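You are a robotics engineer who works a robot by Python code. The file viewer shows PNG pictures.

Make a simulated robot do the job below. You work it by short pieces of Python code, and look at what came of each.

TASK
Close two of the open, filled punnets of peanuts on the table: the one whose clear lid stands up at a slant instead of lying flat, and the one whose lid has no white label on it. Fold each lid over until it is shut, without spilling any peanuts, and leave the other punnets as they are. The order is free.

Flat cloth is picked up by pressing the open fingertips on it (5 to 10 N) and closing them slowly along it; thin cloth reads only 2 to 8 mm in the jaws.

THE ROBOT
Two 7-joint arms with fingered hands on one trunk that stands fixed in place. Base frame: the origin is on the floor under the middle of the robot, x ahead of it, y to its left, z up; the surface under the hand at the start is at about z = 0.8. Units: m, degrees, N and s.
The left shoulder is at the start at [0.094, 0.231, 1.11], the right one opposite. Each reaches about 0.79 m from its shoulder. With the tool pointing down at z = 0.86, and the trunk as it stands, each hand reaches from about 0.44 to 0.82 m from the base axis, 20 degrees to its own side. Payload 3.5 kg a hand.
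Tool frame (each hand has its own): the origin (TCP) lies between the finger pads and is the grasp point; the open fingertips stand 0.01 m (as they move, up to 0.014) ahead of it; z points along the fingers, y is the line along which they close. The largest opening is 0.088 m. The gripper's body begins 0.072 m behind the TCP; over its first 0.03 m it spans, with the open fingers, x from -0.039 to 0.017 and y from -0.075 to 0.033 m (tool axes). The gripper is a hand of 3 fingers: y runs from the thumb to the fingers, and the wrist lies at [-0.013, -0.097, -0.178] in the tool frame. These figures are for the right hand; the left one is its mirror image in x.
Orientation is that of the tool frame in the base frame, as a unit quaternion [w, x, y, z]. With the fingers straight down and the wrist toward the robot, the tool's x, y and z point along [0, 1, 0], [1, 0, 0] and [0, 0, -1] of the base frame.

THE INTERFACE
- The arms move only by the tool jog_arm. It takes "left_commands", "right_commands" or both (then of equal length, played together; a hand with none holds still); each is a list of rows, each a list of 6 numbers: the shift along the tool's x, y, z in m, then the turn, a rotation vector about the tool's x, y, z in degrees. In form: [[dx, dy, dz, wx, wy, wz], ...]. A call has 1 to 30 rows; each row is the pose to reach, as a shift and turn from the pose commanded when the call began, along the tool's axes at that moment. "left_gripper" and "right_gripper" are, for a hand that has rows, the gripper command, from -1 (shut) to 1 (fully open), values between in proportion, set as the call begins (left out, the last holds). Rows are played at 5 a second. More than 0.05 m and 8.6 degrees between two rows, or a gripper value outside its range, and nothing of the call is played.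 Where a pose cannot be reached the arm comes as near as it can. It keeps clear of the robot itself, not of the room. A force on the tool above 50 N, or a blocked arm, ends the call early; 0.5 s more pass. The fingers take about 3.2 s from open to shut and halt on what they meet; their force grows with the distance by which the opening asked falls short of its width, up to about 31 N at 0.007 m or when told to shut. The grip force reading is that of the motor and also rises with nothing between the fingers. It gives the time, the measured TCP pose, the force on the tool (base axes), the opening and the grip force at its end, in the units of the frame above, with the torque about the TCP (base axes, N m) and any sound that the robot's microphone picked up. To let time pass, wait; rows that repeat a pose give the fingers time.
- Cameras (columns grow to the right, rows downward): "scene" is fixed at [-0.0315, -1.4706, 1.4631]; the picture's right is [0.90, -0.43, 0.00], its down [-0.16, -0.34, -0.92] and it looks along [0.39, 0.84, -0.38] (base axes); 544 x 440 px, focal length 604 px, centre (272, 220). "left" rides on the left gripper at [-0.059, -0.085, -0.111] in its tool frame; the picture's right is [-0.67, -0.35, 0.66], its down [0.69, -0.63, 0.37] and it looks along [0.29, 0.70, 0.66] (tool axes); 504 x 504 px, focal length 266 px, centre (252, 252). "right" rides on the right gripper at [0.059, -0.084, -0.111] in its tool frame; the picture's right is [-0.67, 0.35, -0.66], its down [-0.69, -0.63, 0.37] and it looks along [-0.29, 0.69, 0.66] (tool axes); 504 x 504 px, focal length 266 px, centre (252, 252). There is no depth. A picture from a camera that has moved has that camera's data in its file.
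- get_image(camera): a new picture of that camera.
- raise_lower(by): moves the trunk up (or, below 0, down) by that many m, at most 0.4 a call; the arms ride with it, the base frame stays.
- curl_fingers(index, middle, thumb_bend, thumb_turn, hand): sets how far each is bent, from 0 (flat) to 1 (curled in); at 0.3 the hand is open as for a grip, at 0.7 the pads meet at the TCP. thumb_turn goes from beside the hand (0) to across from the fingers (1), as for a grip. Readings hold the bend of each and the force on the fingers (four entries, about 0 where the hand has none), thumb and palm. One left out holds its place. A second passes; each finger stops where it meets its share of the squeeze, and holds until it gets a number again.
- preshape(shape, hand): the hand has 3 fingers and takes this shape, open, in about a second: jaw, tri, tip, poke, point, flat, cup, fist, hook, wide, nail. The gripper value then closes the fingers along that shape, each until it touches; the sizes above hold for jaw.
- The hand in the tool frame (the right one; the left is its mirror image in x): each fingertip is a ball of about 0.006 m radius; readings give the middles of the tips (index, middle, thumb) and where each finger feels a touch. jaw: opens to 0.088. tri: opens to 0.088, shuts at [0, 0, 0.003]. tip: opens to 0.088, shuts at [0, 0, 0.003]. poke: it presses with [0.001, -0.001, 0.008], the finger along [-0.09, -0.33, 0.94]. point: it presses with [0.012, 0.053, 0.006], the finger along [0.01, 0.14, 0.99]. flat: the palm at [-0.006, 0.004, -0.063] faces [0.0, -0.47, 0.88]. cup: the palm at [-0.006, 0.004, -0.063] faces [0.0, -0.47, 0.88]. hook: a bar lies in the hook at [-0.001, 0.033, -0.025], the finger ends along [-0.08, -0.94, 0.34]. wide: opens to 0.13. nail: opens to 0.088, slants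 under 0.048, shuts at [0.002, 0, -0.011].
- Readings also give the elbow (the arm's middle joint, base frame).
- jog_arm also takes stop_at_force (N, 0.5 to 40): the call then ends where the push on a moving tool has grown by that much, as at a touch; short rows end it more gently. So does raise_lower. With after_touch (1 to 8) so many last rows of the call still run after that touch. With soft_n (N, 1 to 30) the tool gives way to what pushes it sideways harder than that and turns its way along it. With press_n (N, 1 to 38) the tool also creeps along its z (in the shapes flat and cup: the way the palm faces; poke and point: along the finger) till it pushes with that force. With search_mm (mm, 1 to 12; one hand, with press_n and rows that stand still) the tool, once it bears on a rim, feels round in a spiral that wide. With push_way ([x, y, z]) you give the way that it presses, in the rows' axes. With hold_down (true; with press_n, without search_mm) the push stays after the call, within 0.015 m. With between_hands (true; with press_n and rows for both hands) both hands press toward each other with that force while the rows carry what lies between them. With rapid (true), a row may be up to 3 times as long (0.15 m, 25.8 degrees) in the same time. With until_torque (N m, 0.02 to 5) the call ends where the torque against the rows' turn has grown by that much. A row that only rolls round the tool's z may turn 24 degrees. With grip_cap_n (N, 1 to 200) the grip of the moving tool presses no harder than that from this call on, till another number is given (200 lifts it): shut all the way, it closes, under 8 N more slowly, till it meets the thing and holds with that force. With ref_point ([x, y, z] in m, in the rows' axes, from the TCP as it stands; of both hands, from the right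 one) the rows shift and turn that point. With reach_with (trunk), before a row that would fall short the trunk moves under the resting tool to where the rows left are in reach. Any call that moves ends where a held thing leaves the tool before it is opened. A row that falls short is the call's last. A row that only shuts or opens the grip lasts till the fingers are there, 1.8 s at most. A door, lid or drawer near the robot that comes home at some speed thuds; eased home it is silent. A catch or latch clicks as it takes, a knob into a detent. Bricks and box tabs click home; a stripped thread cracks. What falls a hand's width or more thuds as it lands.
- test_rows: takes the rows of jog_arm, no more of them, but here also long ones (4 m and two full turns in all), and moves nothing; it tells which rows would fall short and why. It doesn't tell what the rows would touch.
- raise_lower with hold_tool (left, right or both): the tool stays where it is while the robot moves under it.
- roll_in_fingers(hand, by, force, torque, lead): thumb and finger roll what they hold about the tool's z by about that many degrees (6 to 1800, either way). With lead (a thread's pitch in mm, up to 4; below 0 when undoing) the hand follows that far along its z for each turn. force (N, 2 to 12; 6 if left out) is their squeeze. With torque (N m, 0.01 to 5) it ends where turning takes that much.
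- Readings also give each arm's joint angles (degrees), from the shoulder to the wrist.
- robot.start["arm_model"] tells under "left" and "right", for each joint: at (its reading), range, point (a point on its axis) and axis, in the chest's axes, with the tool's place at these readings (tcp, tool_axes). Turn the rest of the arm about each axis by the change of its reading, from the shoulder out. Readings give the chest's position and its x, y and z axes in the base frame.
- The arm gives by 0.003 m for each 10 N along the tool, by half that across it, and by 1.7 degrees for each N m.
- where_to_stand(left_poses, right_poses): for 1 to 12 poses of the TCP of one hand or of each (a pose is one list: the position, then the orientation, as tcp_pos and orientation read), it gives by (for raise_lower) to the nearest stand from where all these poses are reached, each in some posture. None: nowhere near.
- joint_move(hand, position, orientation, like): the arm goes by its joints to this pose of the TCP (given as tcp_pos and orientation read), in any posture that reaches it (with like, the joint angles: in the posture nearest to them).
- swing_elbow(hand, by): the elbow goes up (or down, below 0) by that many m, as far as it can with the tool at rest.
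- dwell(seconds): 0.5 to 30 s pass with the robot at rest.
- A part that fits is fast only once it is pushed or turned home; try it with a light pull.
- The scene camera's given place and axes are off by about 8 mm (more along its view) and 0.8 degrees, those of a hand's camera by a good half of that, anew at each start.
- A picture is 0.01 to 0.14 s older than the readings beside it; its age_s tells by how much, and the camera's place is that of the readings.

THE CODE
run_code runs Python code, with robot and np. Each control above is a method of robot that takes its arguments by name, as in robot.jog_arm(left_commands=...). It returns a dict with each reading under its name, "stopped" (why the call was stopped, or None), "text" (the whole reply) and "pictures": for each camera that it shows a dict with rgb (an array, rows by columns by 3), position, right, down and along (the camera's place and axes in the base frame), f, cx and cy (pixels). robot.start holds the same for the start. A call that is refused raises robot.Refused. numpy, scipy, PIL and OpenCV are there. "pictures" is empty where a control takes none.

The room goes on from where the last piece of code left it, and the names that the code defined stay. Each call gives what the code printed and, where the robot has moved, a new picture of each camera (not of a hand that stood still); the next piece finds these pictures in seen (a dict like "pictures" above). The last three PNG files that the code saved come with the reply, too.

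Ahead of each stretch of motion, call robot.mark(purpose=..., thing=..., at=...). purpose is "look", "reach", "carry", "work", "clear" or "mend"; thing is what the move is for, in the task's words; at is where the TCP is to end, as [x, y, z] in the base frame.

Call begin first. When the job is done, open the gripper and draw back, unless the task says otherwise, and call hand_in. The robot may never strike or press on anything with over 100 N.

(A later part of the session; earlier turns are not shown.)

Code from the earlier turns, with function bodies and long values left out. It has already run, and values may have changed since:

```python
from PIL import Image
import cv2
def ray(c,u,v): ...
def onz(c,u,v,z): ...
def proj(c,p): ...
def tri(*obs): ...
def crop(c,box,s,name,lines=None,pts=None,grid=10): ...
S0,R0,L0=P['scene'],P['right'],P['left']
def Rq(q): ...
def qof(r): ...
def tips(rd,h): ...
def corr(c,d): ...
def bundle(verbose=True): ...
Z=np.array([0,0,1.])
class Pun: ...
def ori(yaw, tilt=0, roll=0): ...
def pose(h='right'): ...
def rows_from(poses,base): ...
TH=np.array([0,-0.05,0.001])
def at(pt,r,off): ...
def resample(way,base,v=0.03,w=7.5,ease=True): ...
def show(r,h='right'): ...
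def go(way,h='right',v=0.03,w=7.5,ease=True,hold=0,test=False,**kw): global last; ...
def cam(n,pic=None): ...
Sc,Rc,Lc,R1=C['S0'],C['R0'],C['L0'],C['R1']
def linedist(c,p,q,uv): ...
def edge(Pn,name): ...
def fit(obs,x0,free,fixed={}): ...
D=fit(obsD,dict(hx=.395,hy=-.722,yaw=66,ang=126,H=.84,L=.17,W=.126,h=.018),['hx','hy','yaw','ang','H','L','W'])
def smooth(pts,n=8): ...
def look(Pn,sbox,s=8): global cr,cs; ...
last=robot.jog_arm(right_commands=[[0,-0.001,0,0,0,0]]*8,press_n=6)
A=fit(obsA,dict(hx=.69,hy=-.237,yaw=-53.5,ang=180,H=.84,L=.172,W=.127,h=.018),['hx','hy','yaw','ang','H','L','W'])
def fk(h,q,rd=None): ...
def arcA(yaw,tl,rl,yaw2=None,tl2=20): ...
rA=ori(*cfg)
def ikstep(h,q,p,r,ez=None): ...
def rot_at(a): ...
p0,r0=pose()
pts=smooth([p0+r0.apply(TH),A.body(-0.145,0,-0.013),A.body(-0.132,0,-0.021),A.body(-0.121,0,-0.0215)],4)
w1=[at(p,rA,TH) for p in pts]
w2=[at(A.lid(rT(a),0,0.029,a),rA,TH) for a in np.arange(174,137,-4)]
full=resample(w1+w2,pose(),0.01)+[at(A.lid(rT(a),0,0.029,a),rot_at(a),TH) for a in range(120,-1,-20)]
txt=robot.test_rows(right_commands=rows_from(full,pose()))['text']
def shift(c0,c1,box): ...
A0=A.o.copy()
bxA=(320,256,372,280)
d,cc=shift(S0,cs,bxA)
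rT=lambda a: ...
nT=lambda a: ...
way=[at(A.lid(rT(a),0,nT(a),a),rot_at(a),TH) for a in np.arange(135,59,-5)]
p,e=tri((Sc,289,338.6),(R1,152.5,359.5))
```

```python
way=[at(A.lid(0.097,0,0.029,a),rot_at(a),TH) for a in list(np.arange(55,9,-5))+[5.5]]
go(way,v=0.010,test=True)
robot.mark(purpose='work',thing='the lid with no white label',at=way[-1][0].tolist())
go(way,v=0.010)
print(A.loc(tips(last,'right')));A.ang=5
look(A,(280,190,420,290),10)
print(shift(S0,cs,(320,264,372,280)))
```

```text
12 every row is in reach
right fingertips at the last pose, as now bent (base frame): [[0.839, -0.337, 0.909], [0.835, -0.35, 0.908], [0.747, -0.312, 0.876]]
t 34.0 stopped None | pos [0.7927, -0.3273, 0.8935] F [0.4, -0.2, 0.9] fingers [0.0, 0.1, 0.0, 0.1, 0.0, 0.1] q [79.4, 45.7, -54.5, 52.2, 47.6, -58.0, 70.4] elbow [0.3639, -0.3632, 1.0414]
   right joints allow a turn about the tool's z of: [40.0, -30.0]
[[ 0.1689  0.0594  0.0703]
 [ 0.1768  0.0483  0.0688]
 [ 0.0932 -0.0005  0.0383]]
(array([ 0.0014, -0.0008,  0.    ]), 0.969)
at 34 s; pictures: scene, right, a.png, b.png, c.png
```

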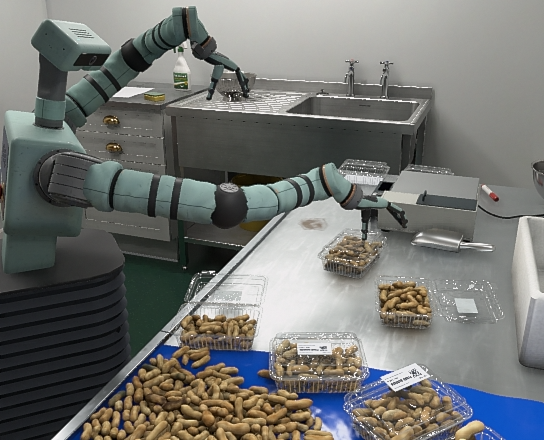

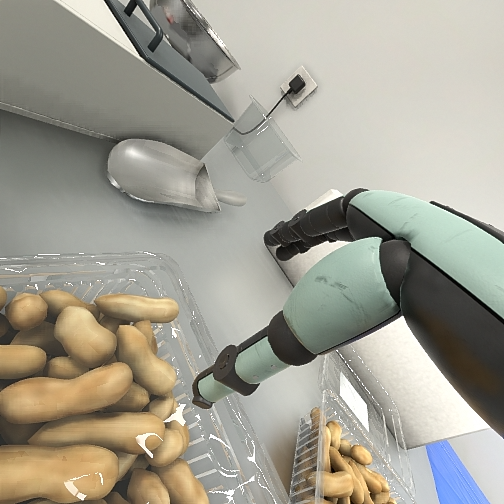

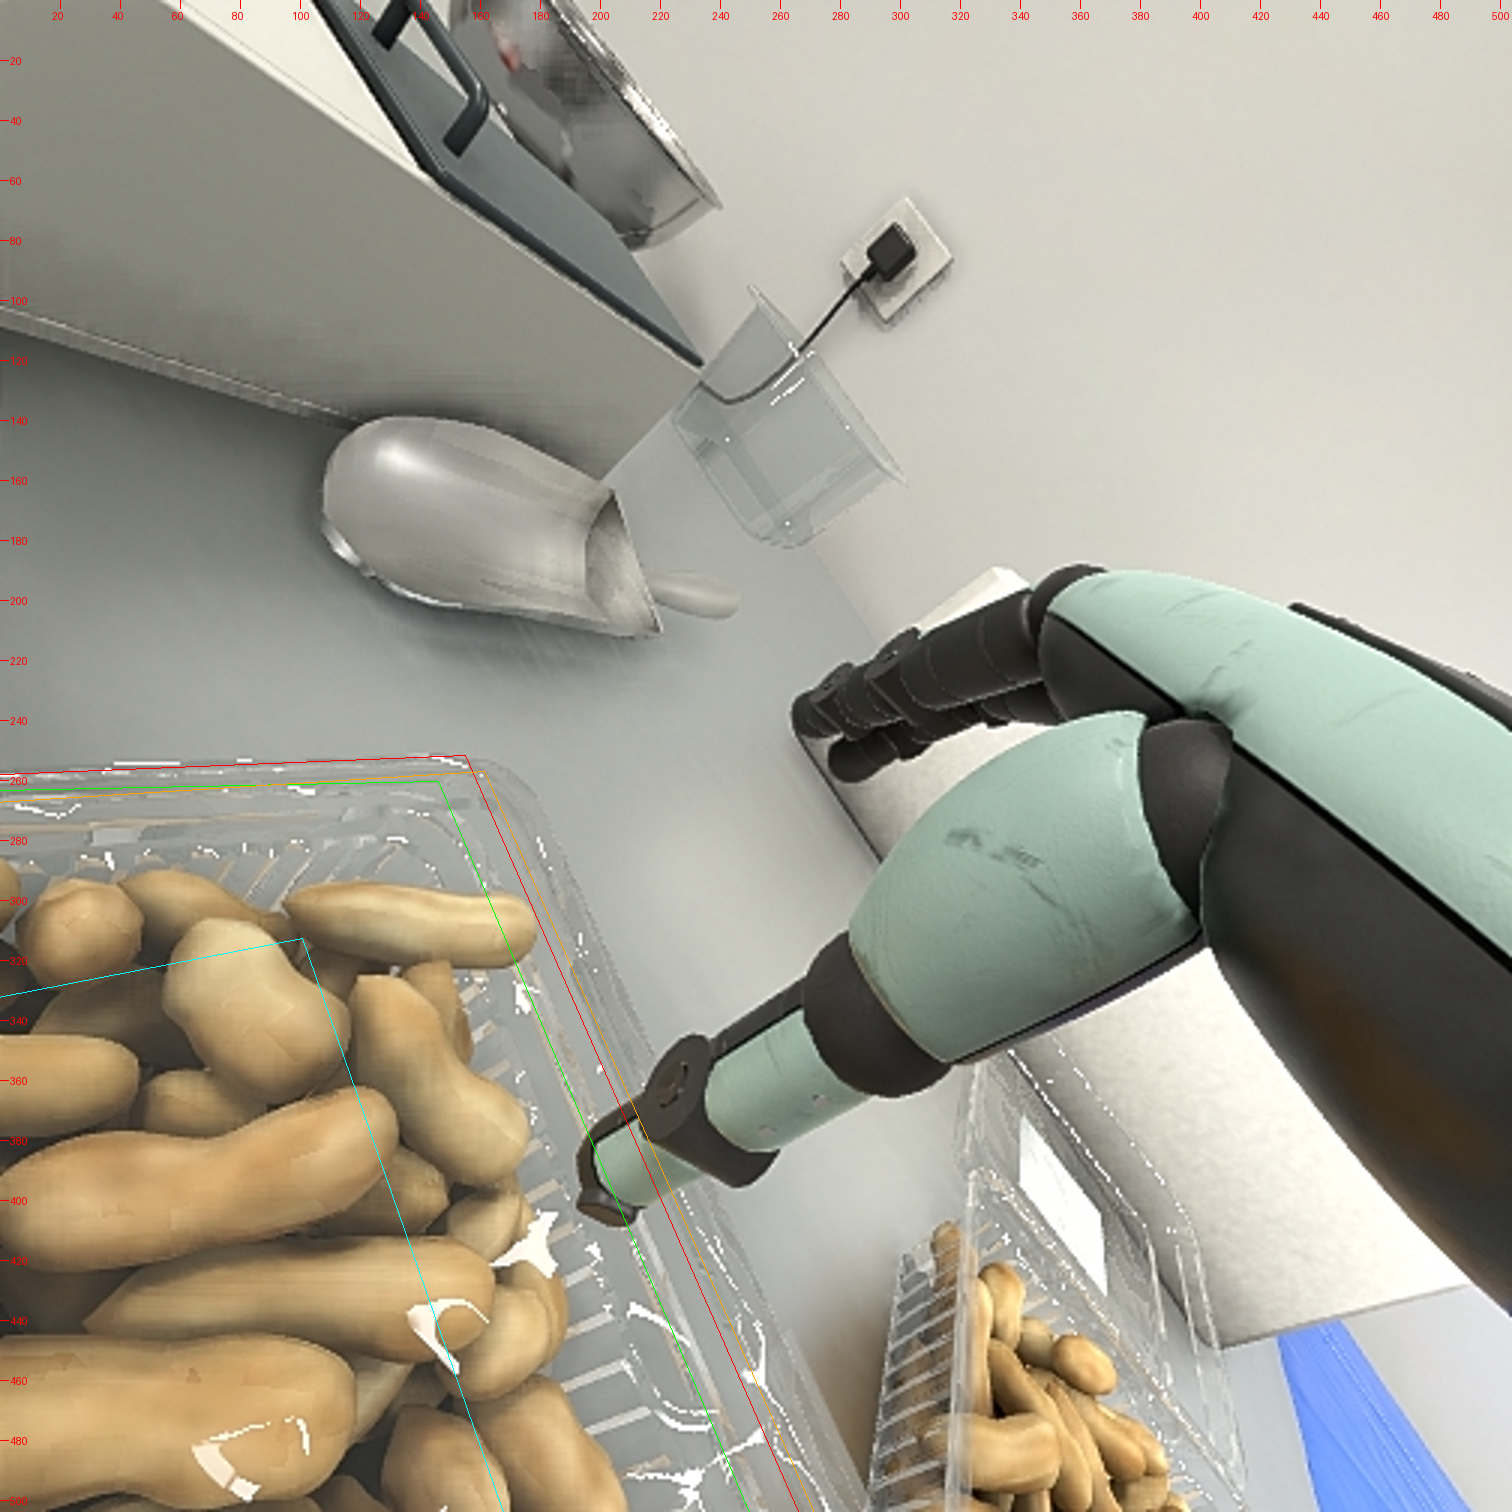

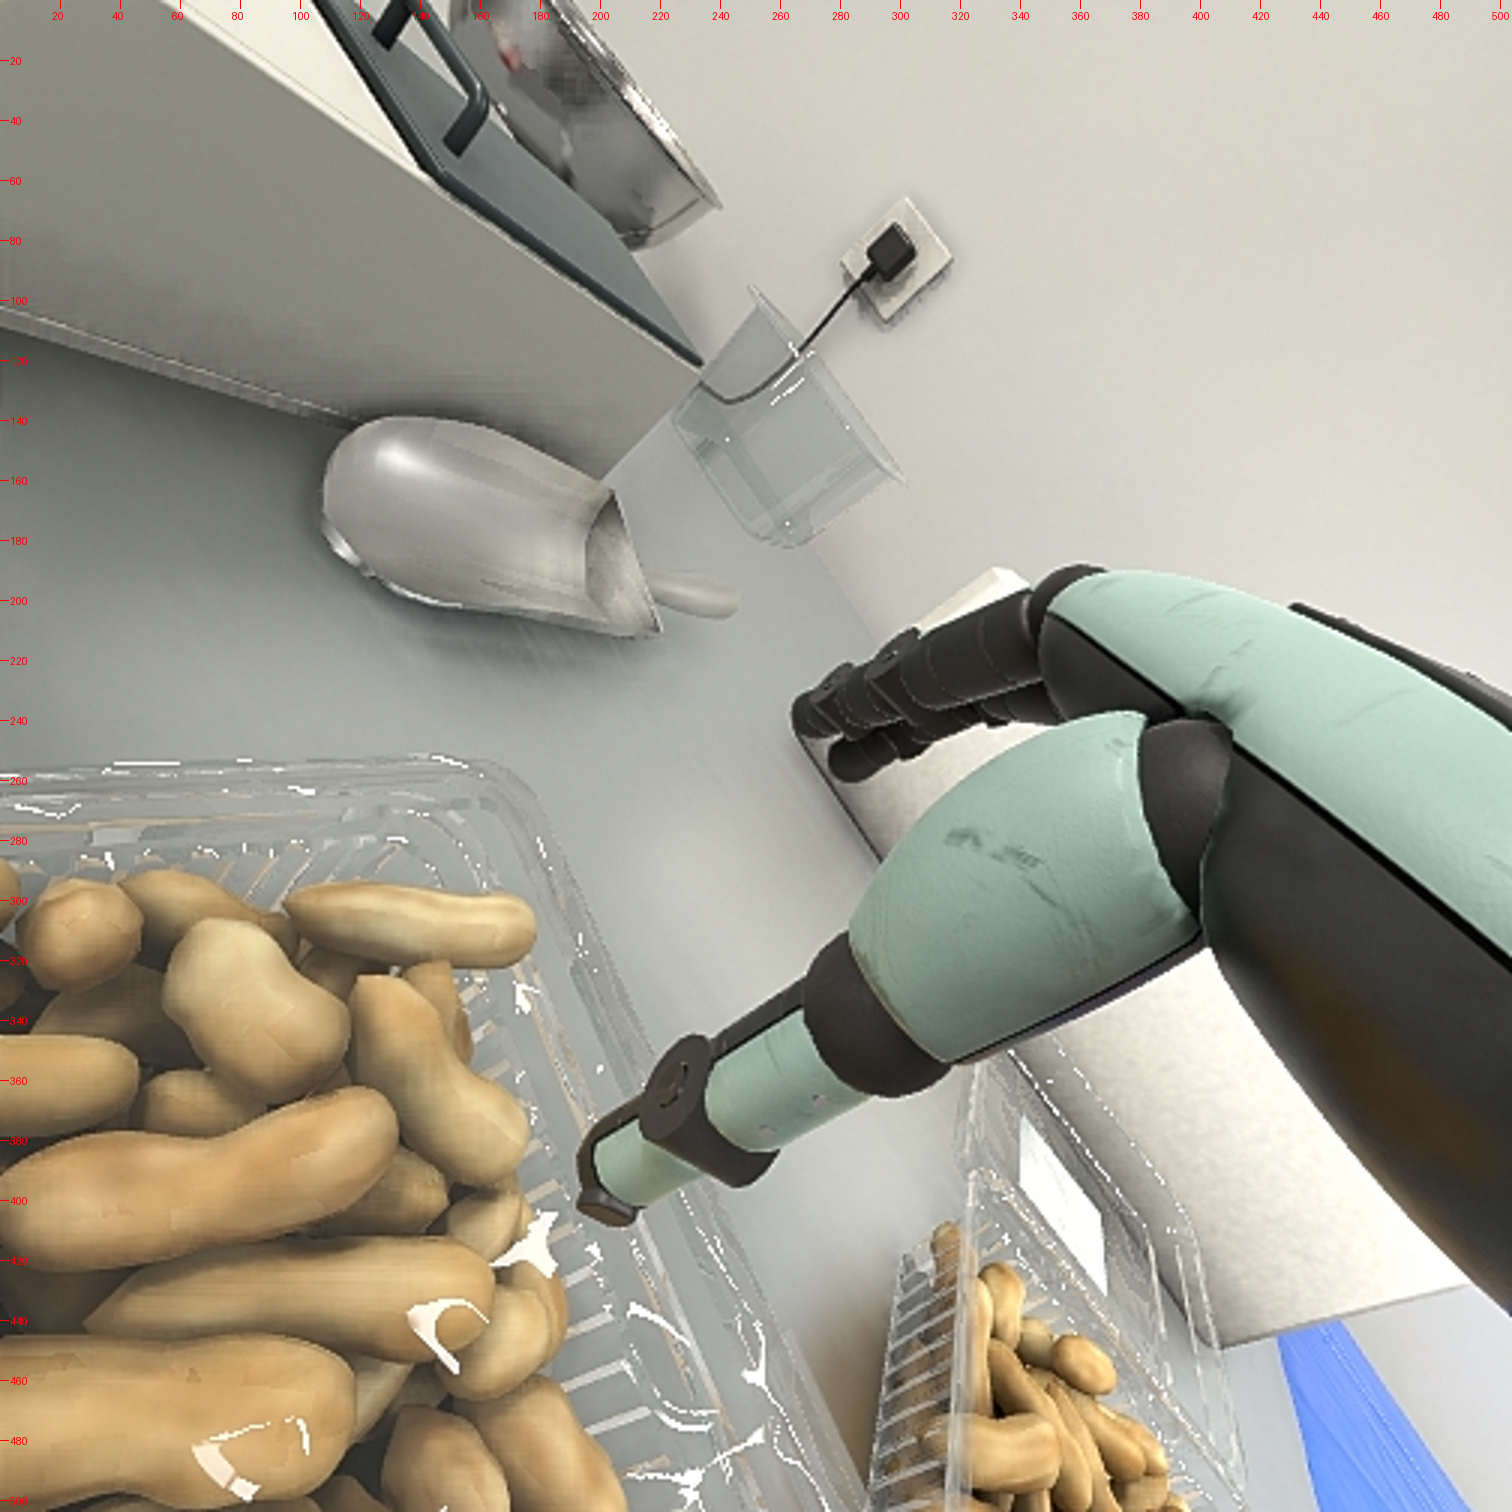

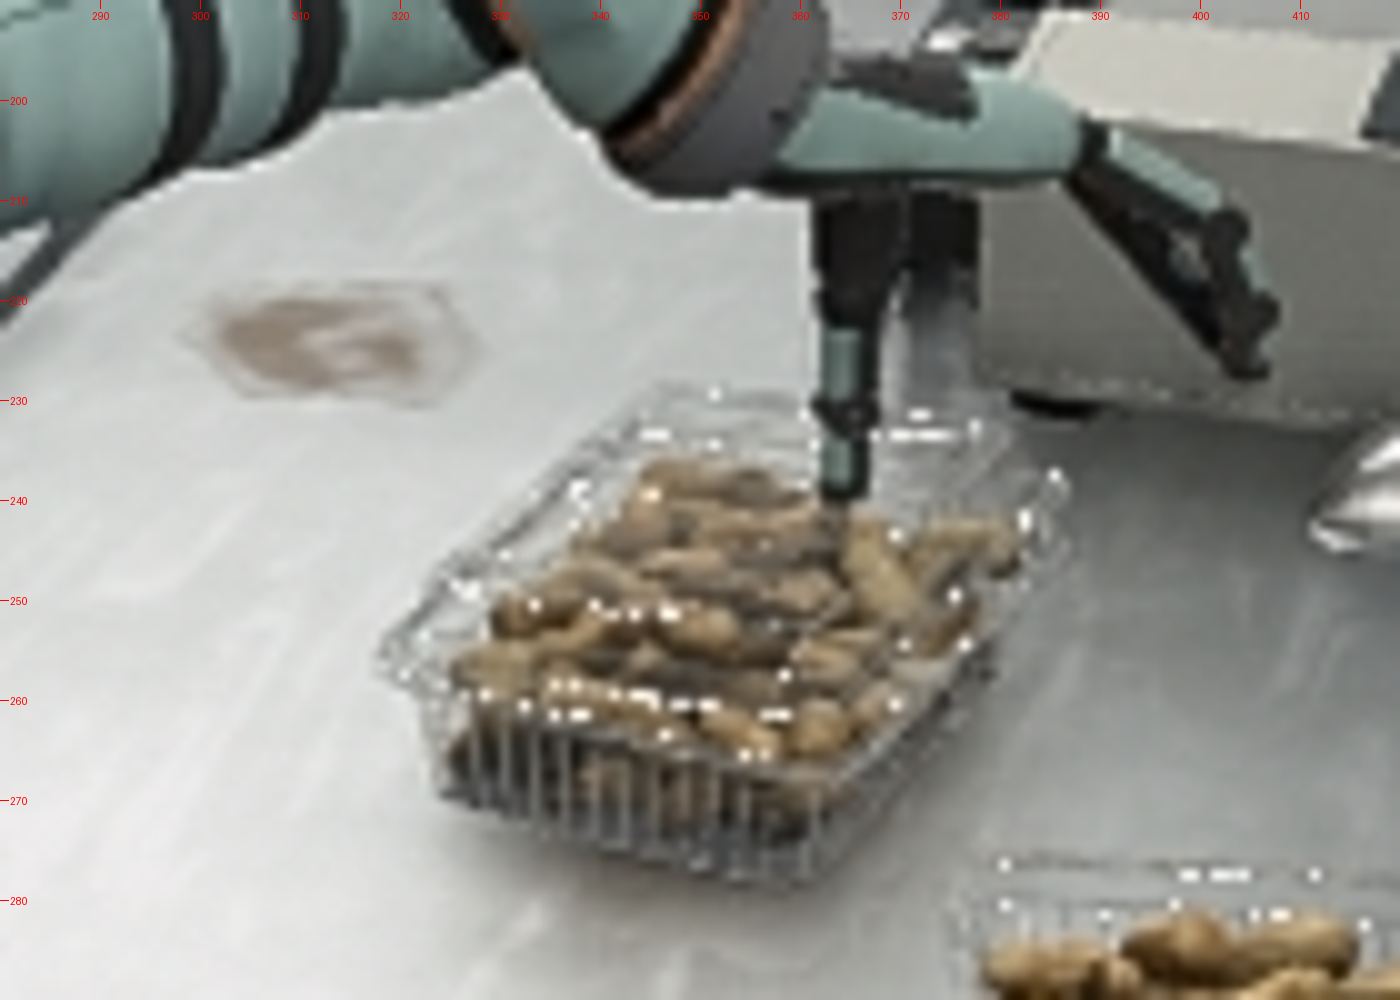

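```python
p,r=pose()
robot.mark(purpose='work',thing='the lid with no white label',at=(p-0.011*Z).tolist())
sh=r.inv().apply(0.002*A.f)
last=robot.jog_arm(right_commands=[list(map(float,sh*min(1,(i+1)/3)))+[0,0,0] for i in range(9)],press_n=6,push_way=list(map(float,r.inv().apply(-Z))));show(last)
print(A.loc(tips(last,'right')),tips(last,'right')[2],last['right_bend'])
A.ang=0
look(A,(280,190,420,290),10)
```

```text
t 35.9 stopped None | pos [0.7927, -0.3282, 0.8851] F [1.8, 0.7, 6.4] fingers [0.0, 0.0, 0.1, 0.0, 6.5, 0.0] q [78.9, 44.9, -54.6, 50.5, 47.0, -56.4, 69.6] elbow [0.3645, -0.3616, 1.0377]
   right joints allow a turn about the tool's z of: [40.0, -20.0]
   heard: click
[[0.1696 0.059  0.0617]
 [0.1775 0.0478 0.0603]
 [0.096  0.001  0.0294]] [ 0.7497 -0.3137  0.8673] [0.3, 0.3, 0.31, 0.97]
at 36 s; pictures: scene, right, a.png, b.png, c.png
```

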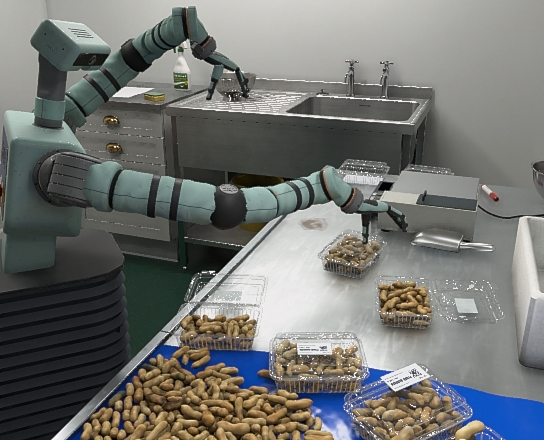

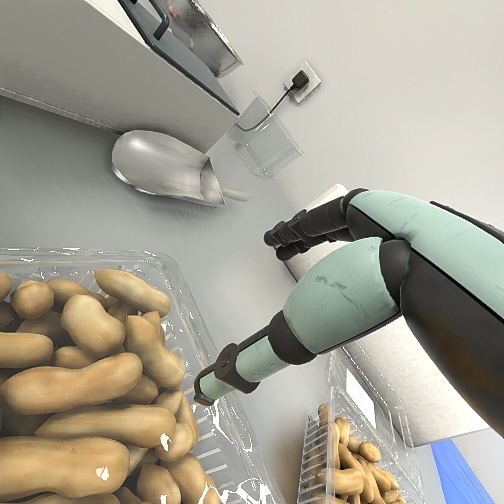

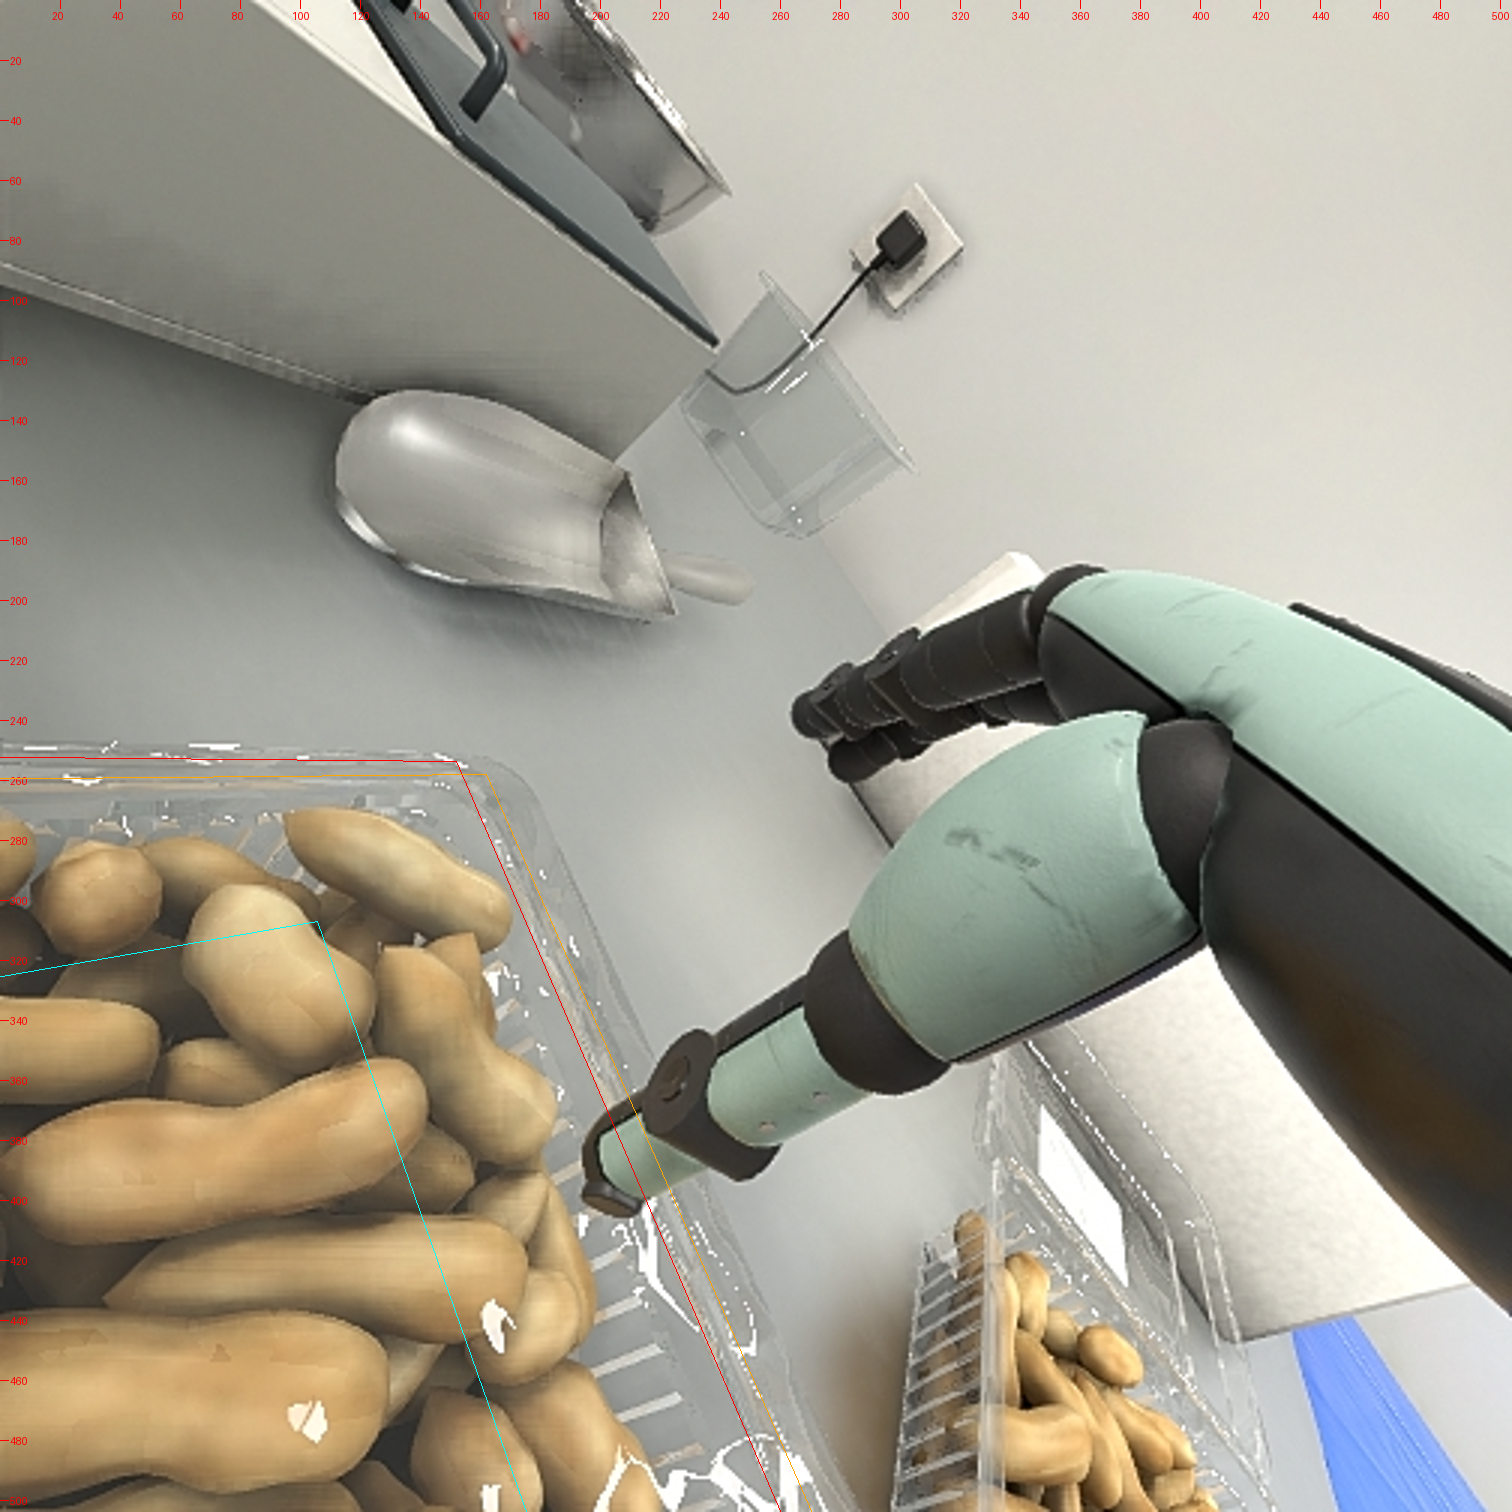

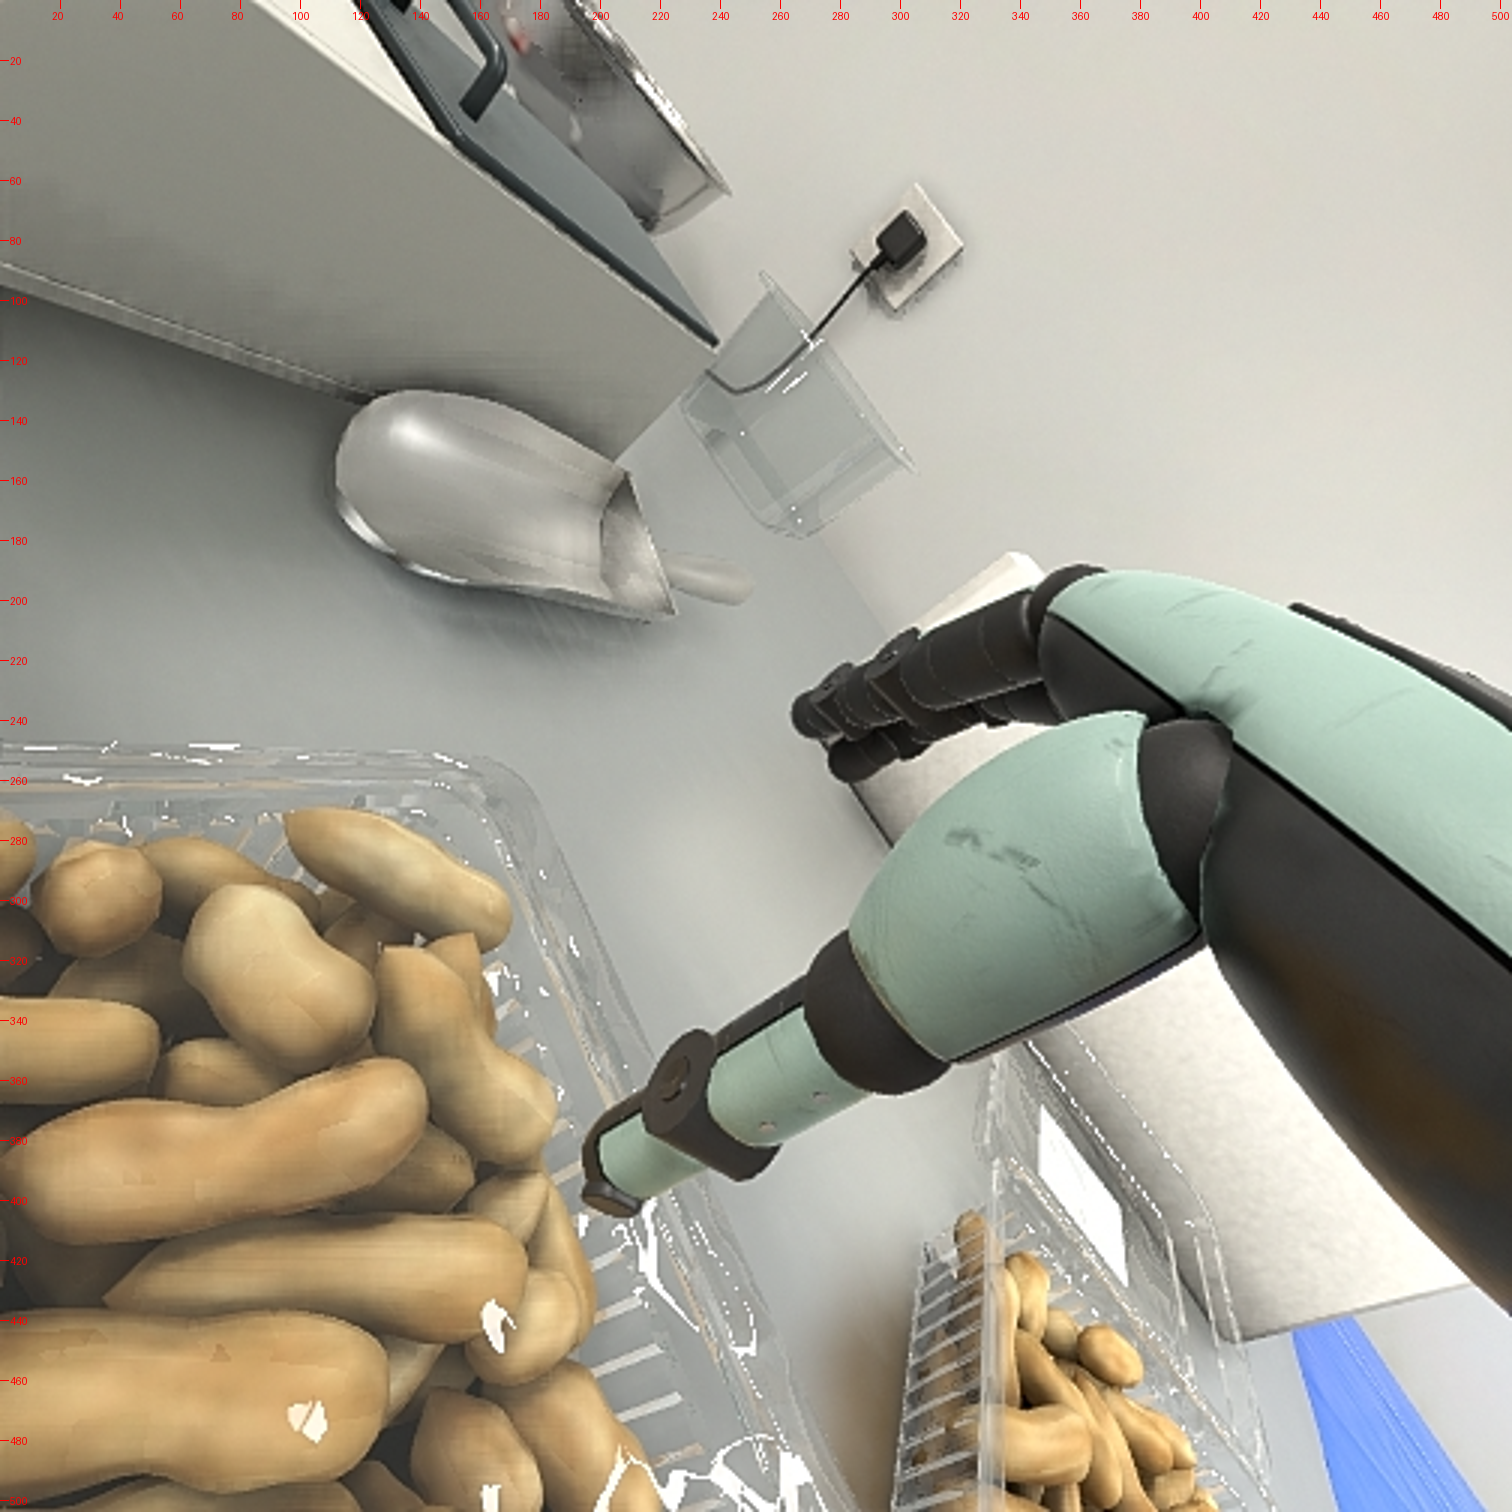

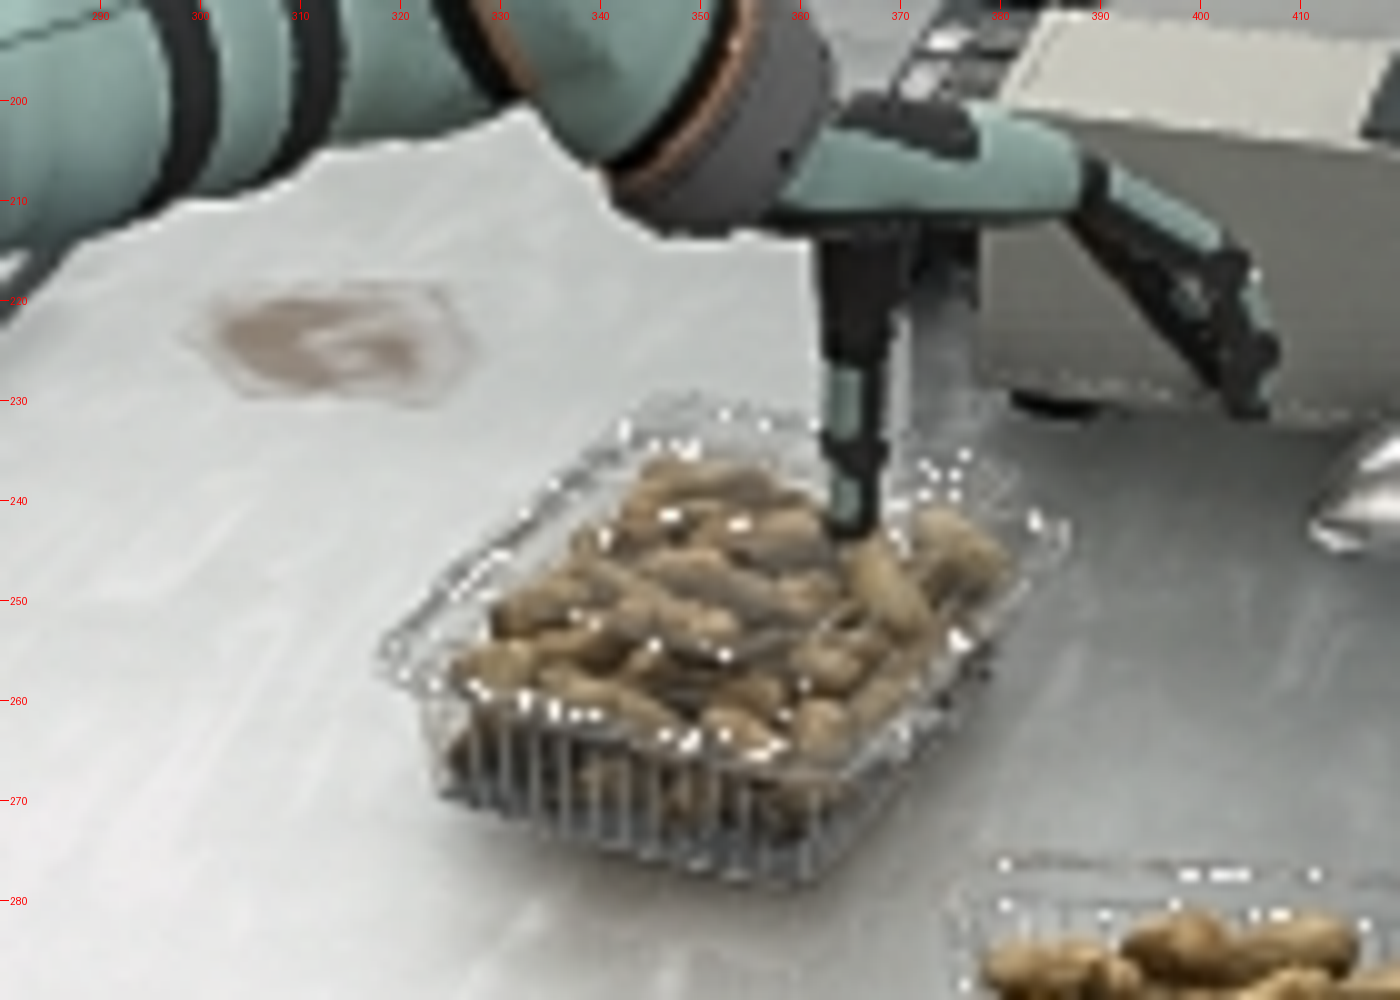

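```python
csA0=cs
p,r=pose()
end=(np.array([0.68,-0.31,1.02]),ori(-18,5))
way=[(p+0.03*Z,r),(p+np.array([-0.025,0.004,0.075]),ori(-18,15)),end]
txt=robot.test_rows(right_commands=rows_from(resample(way,pose(),0.022),pose()))['text'];print(txt)
if txt.startswith('every row'):
    robot.mark(purpose='clear',thing='the punnet whose lid has no white label',at=end[0].tolist())
    go(way,v=0.022)
    cr=cam('right');cs=cam('scene');cl=cam('left')
    crop(cr,(20,170,300,450),5,'a.png');crop(cl,(360,80,504,220),9,'b.png');crop(cs,(160,200,520,440),4,'c.png',grid=20)
```

```text
every row is in reach
right fingertips at the last pose, as now bent (base frame): [[0.729, -0.322, 1.018], [0.724, -0.335, 1.017], [0.633, -0.296, 1.009]]
t 38.3 stopped None | pos [0.6809, -0.312, 1.0155] F [-0.1, 0.1, -0.2] fingers [0.0, 0.0, 0.1, 0.1, 0.0, 0.0] q [83.7, 63.0, -46.7, 82.4, 82.8, -97.5, 81.6] elbow [0.3285, -0.4284, 1.1019]
   right joints allow a turn about the tool's z of: [80.0, -90.0]
at 38 s; pictures: scene, right, a.png, b.png, c.png
```

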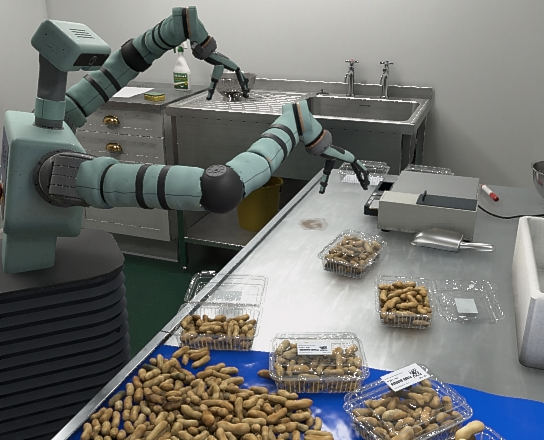

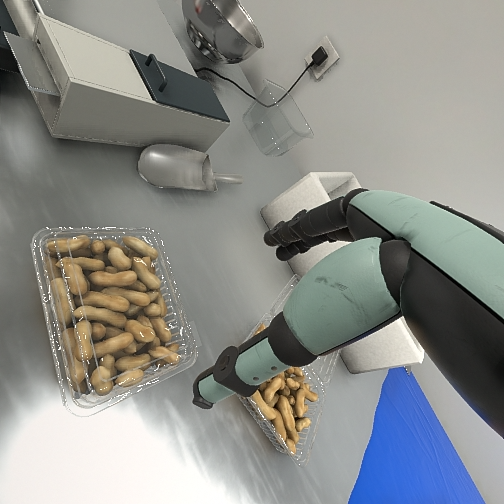

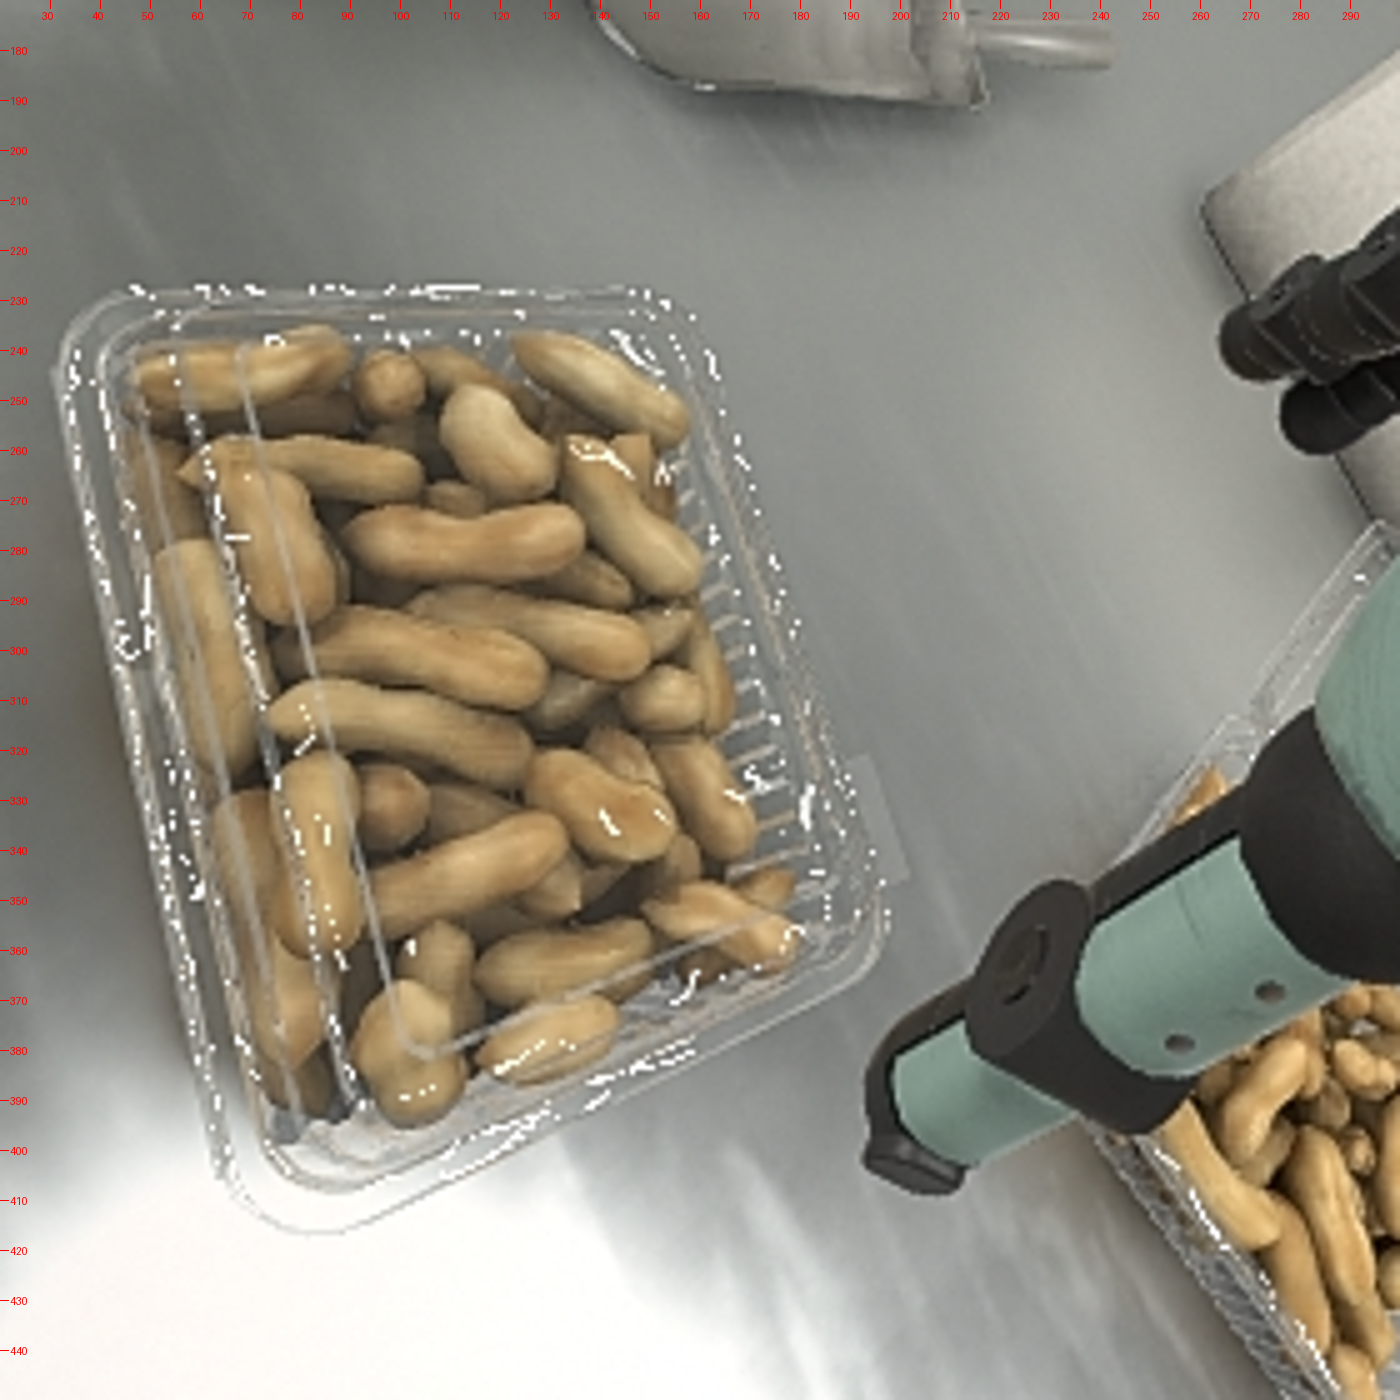

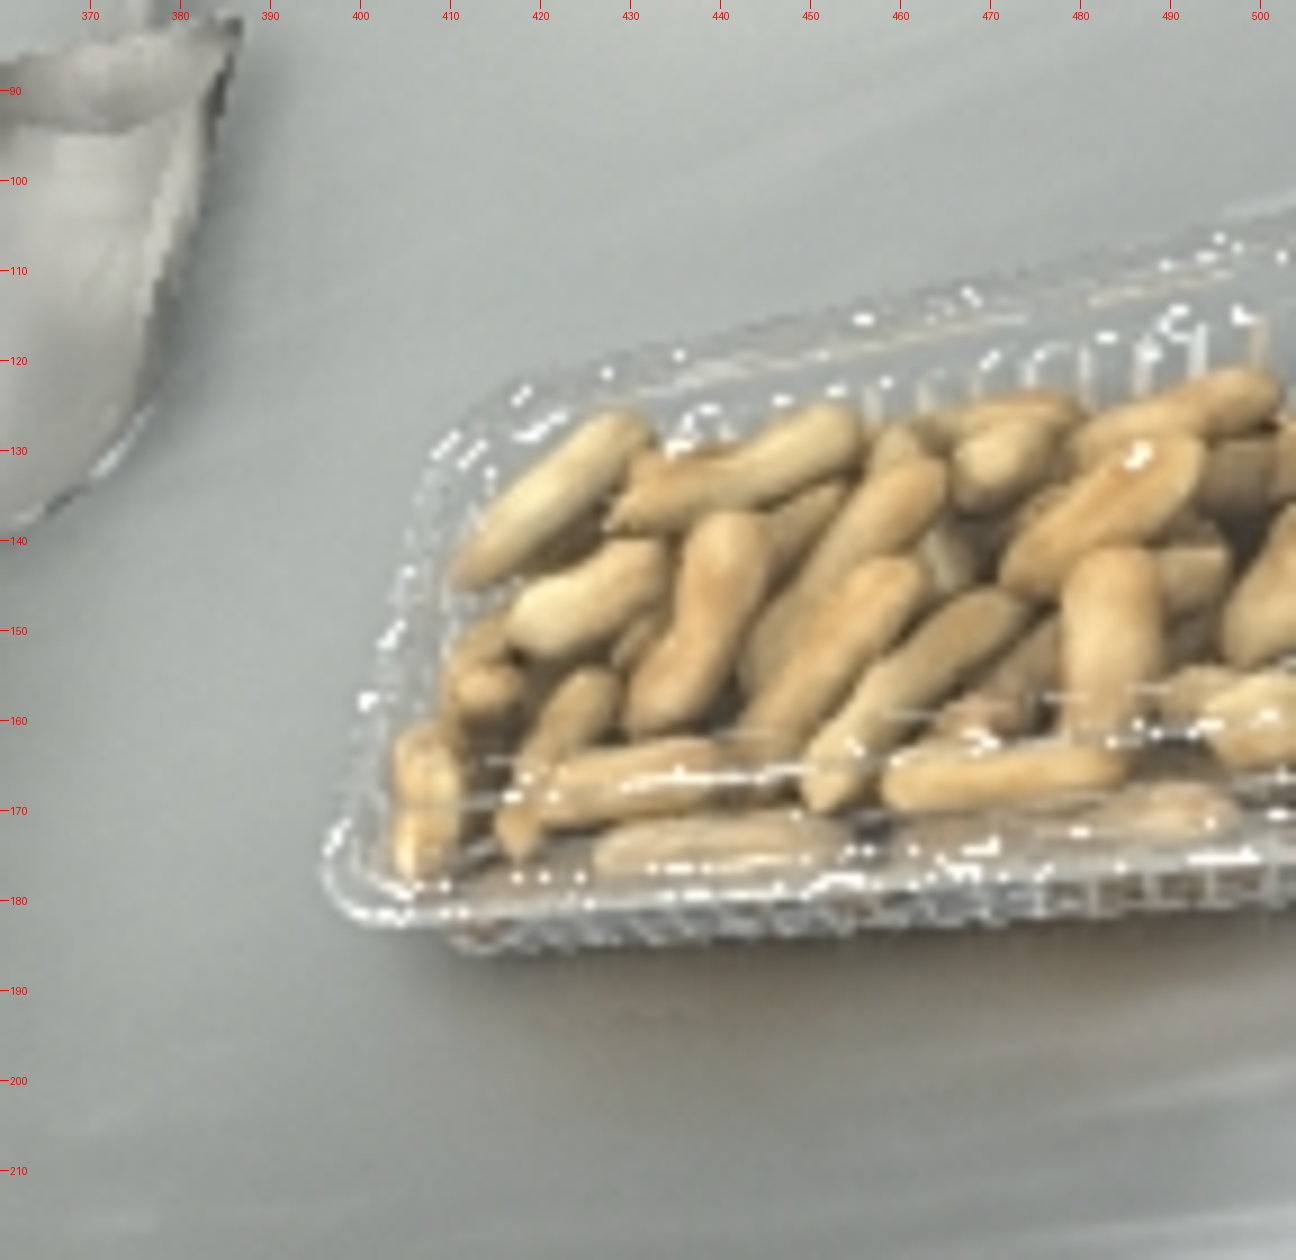

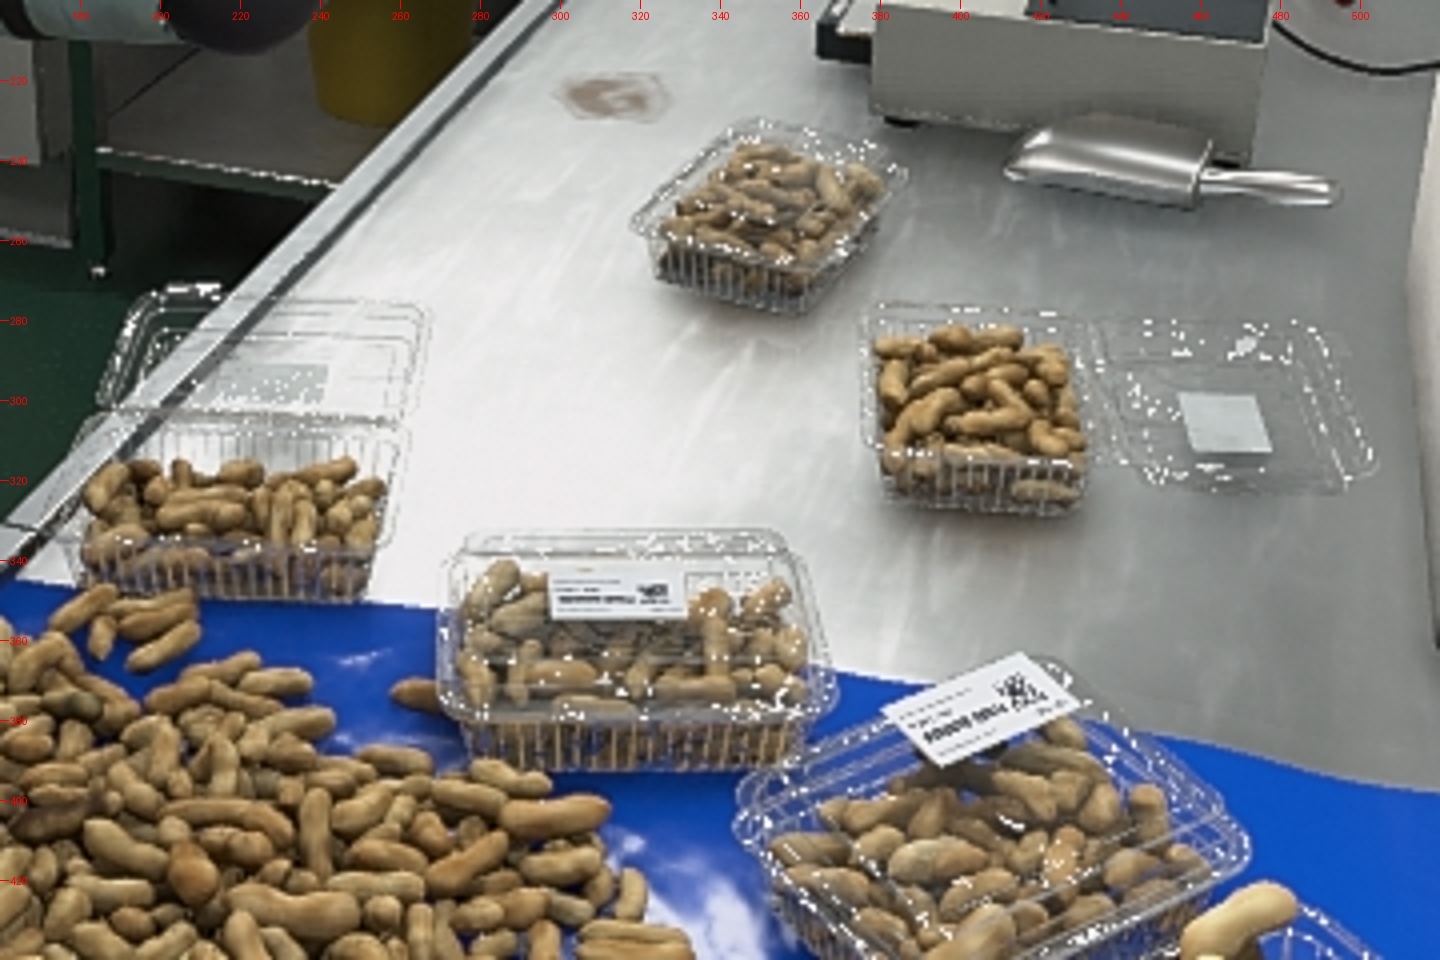

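```python
crop(csA0,(305,220,400,285),12,'a.png');crop(cs,(305,220,400,285),12,'b.png')
g=lambda c:cv2.GaussianBlur(c['rgb'].astype(np.float32),(0,0),1.0)
a,b=g(S0),g(cs);b*=np.median(a[300:])/np.median(b[300:])
Image.fromarray(np.clip(np.abs(a-b).max(2)*5,0,255).astype(np.uint8)).resize((1088,880)).save('c.png')
```

```text
at 38 s; pictures: a.png, b.png, c.png
```

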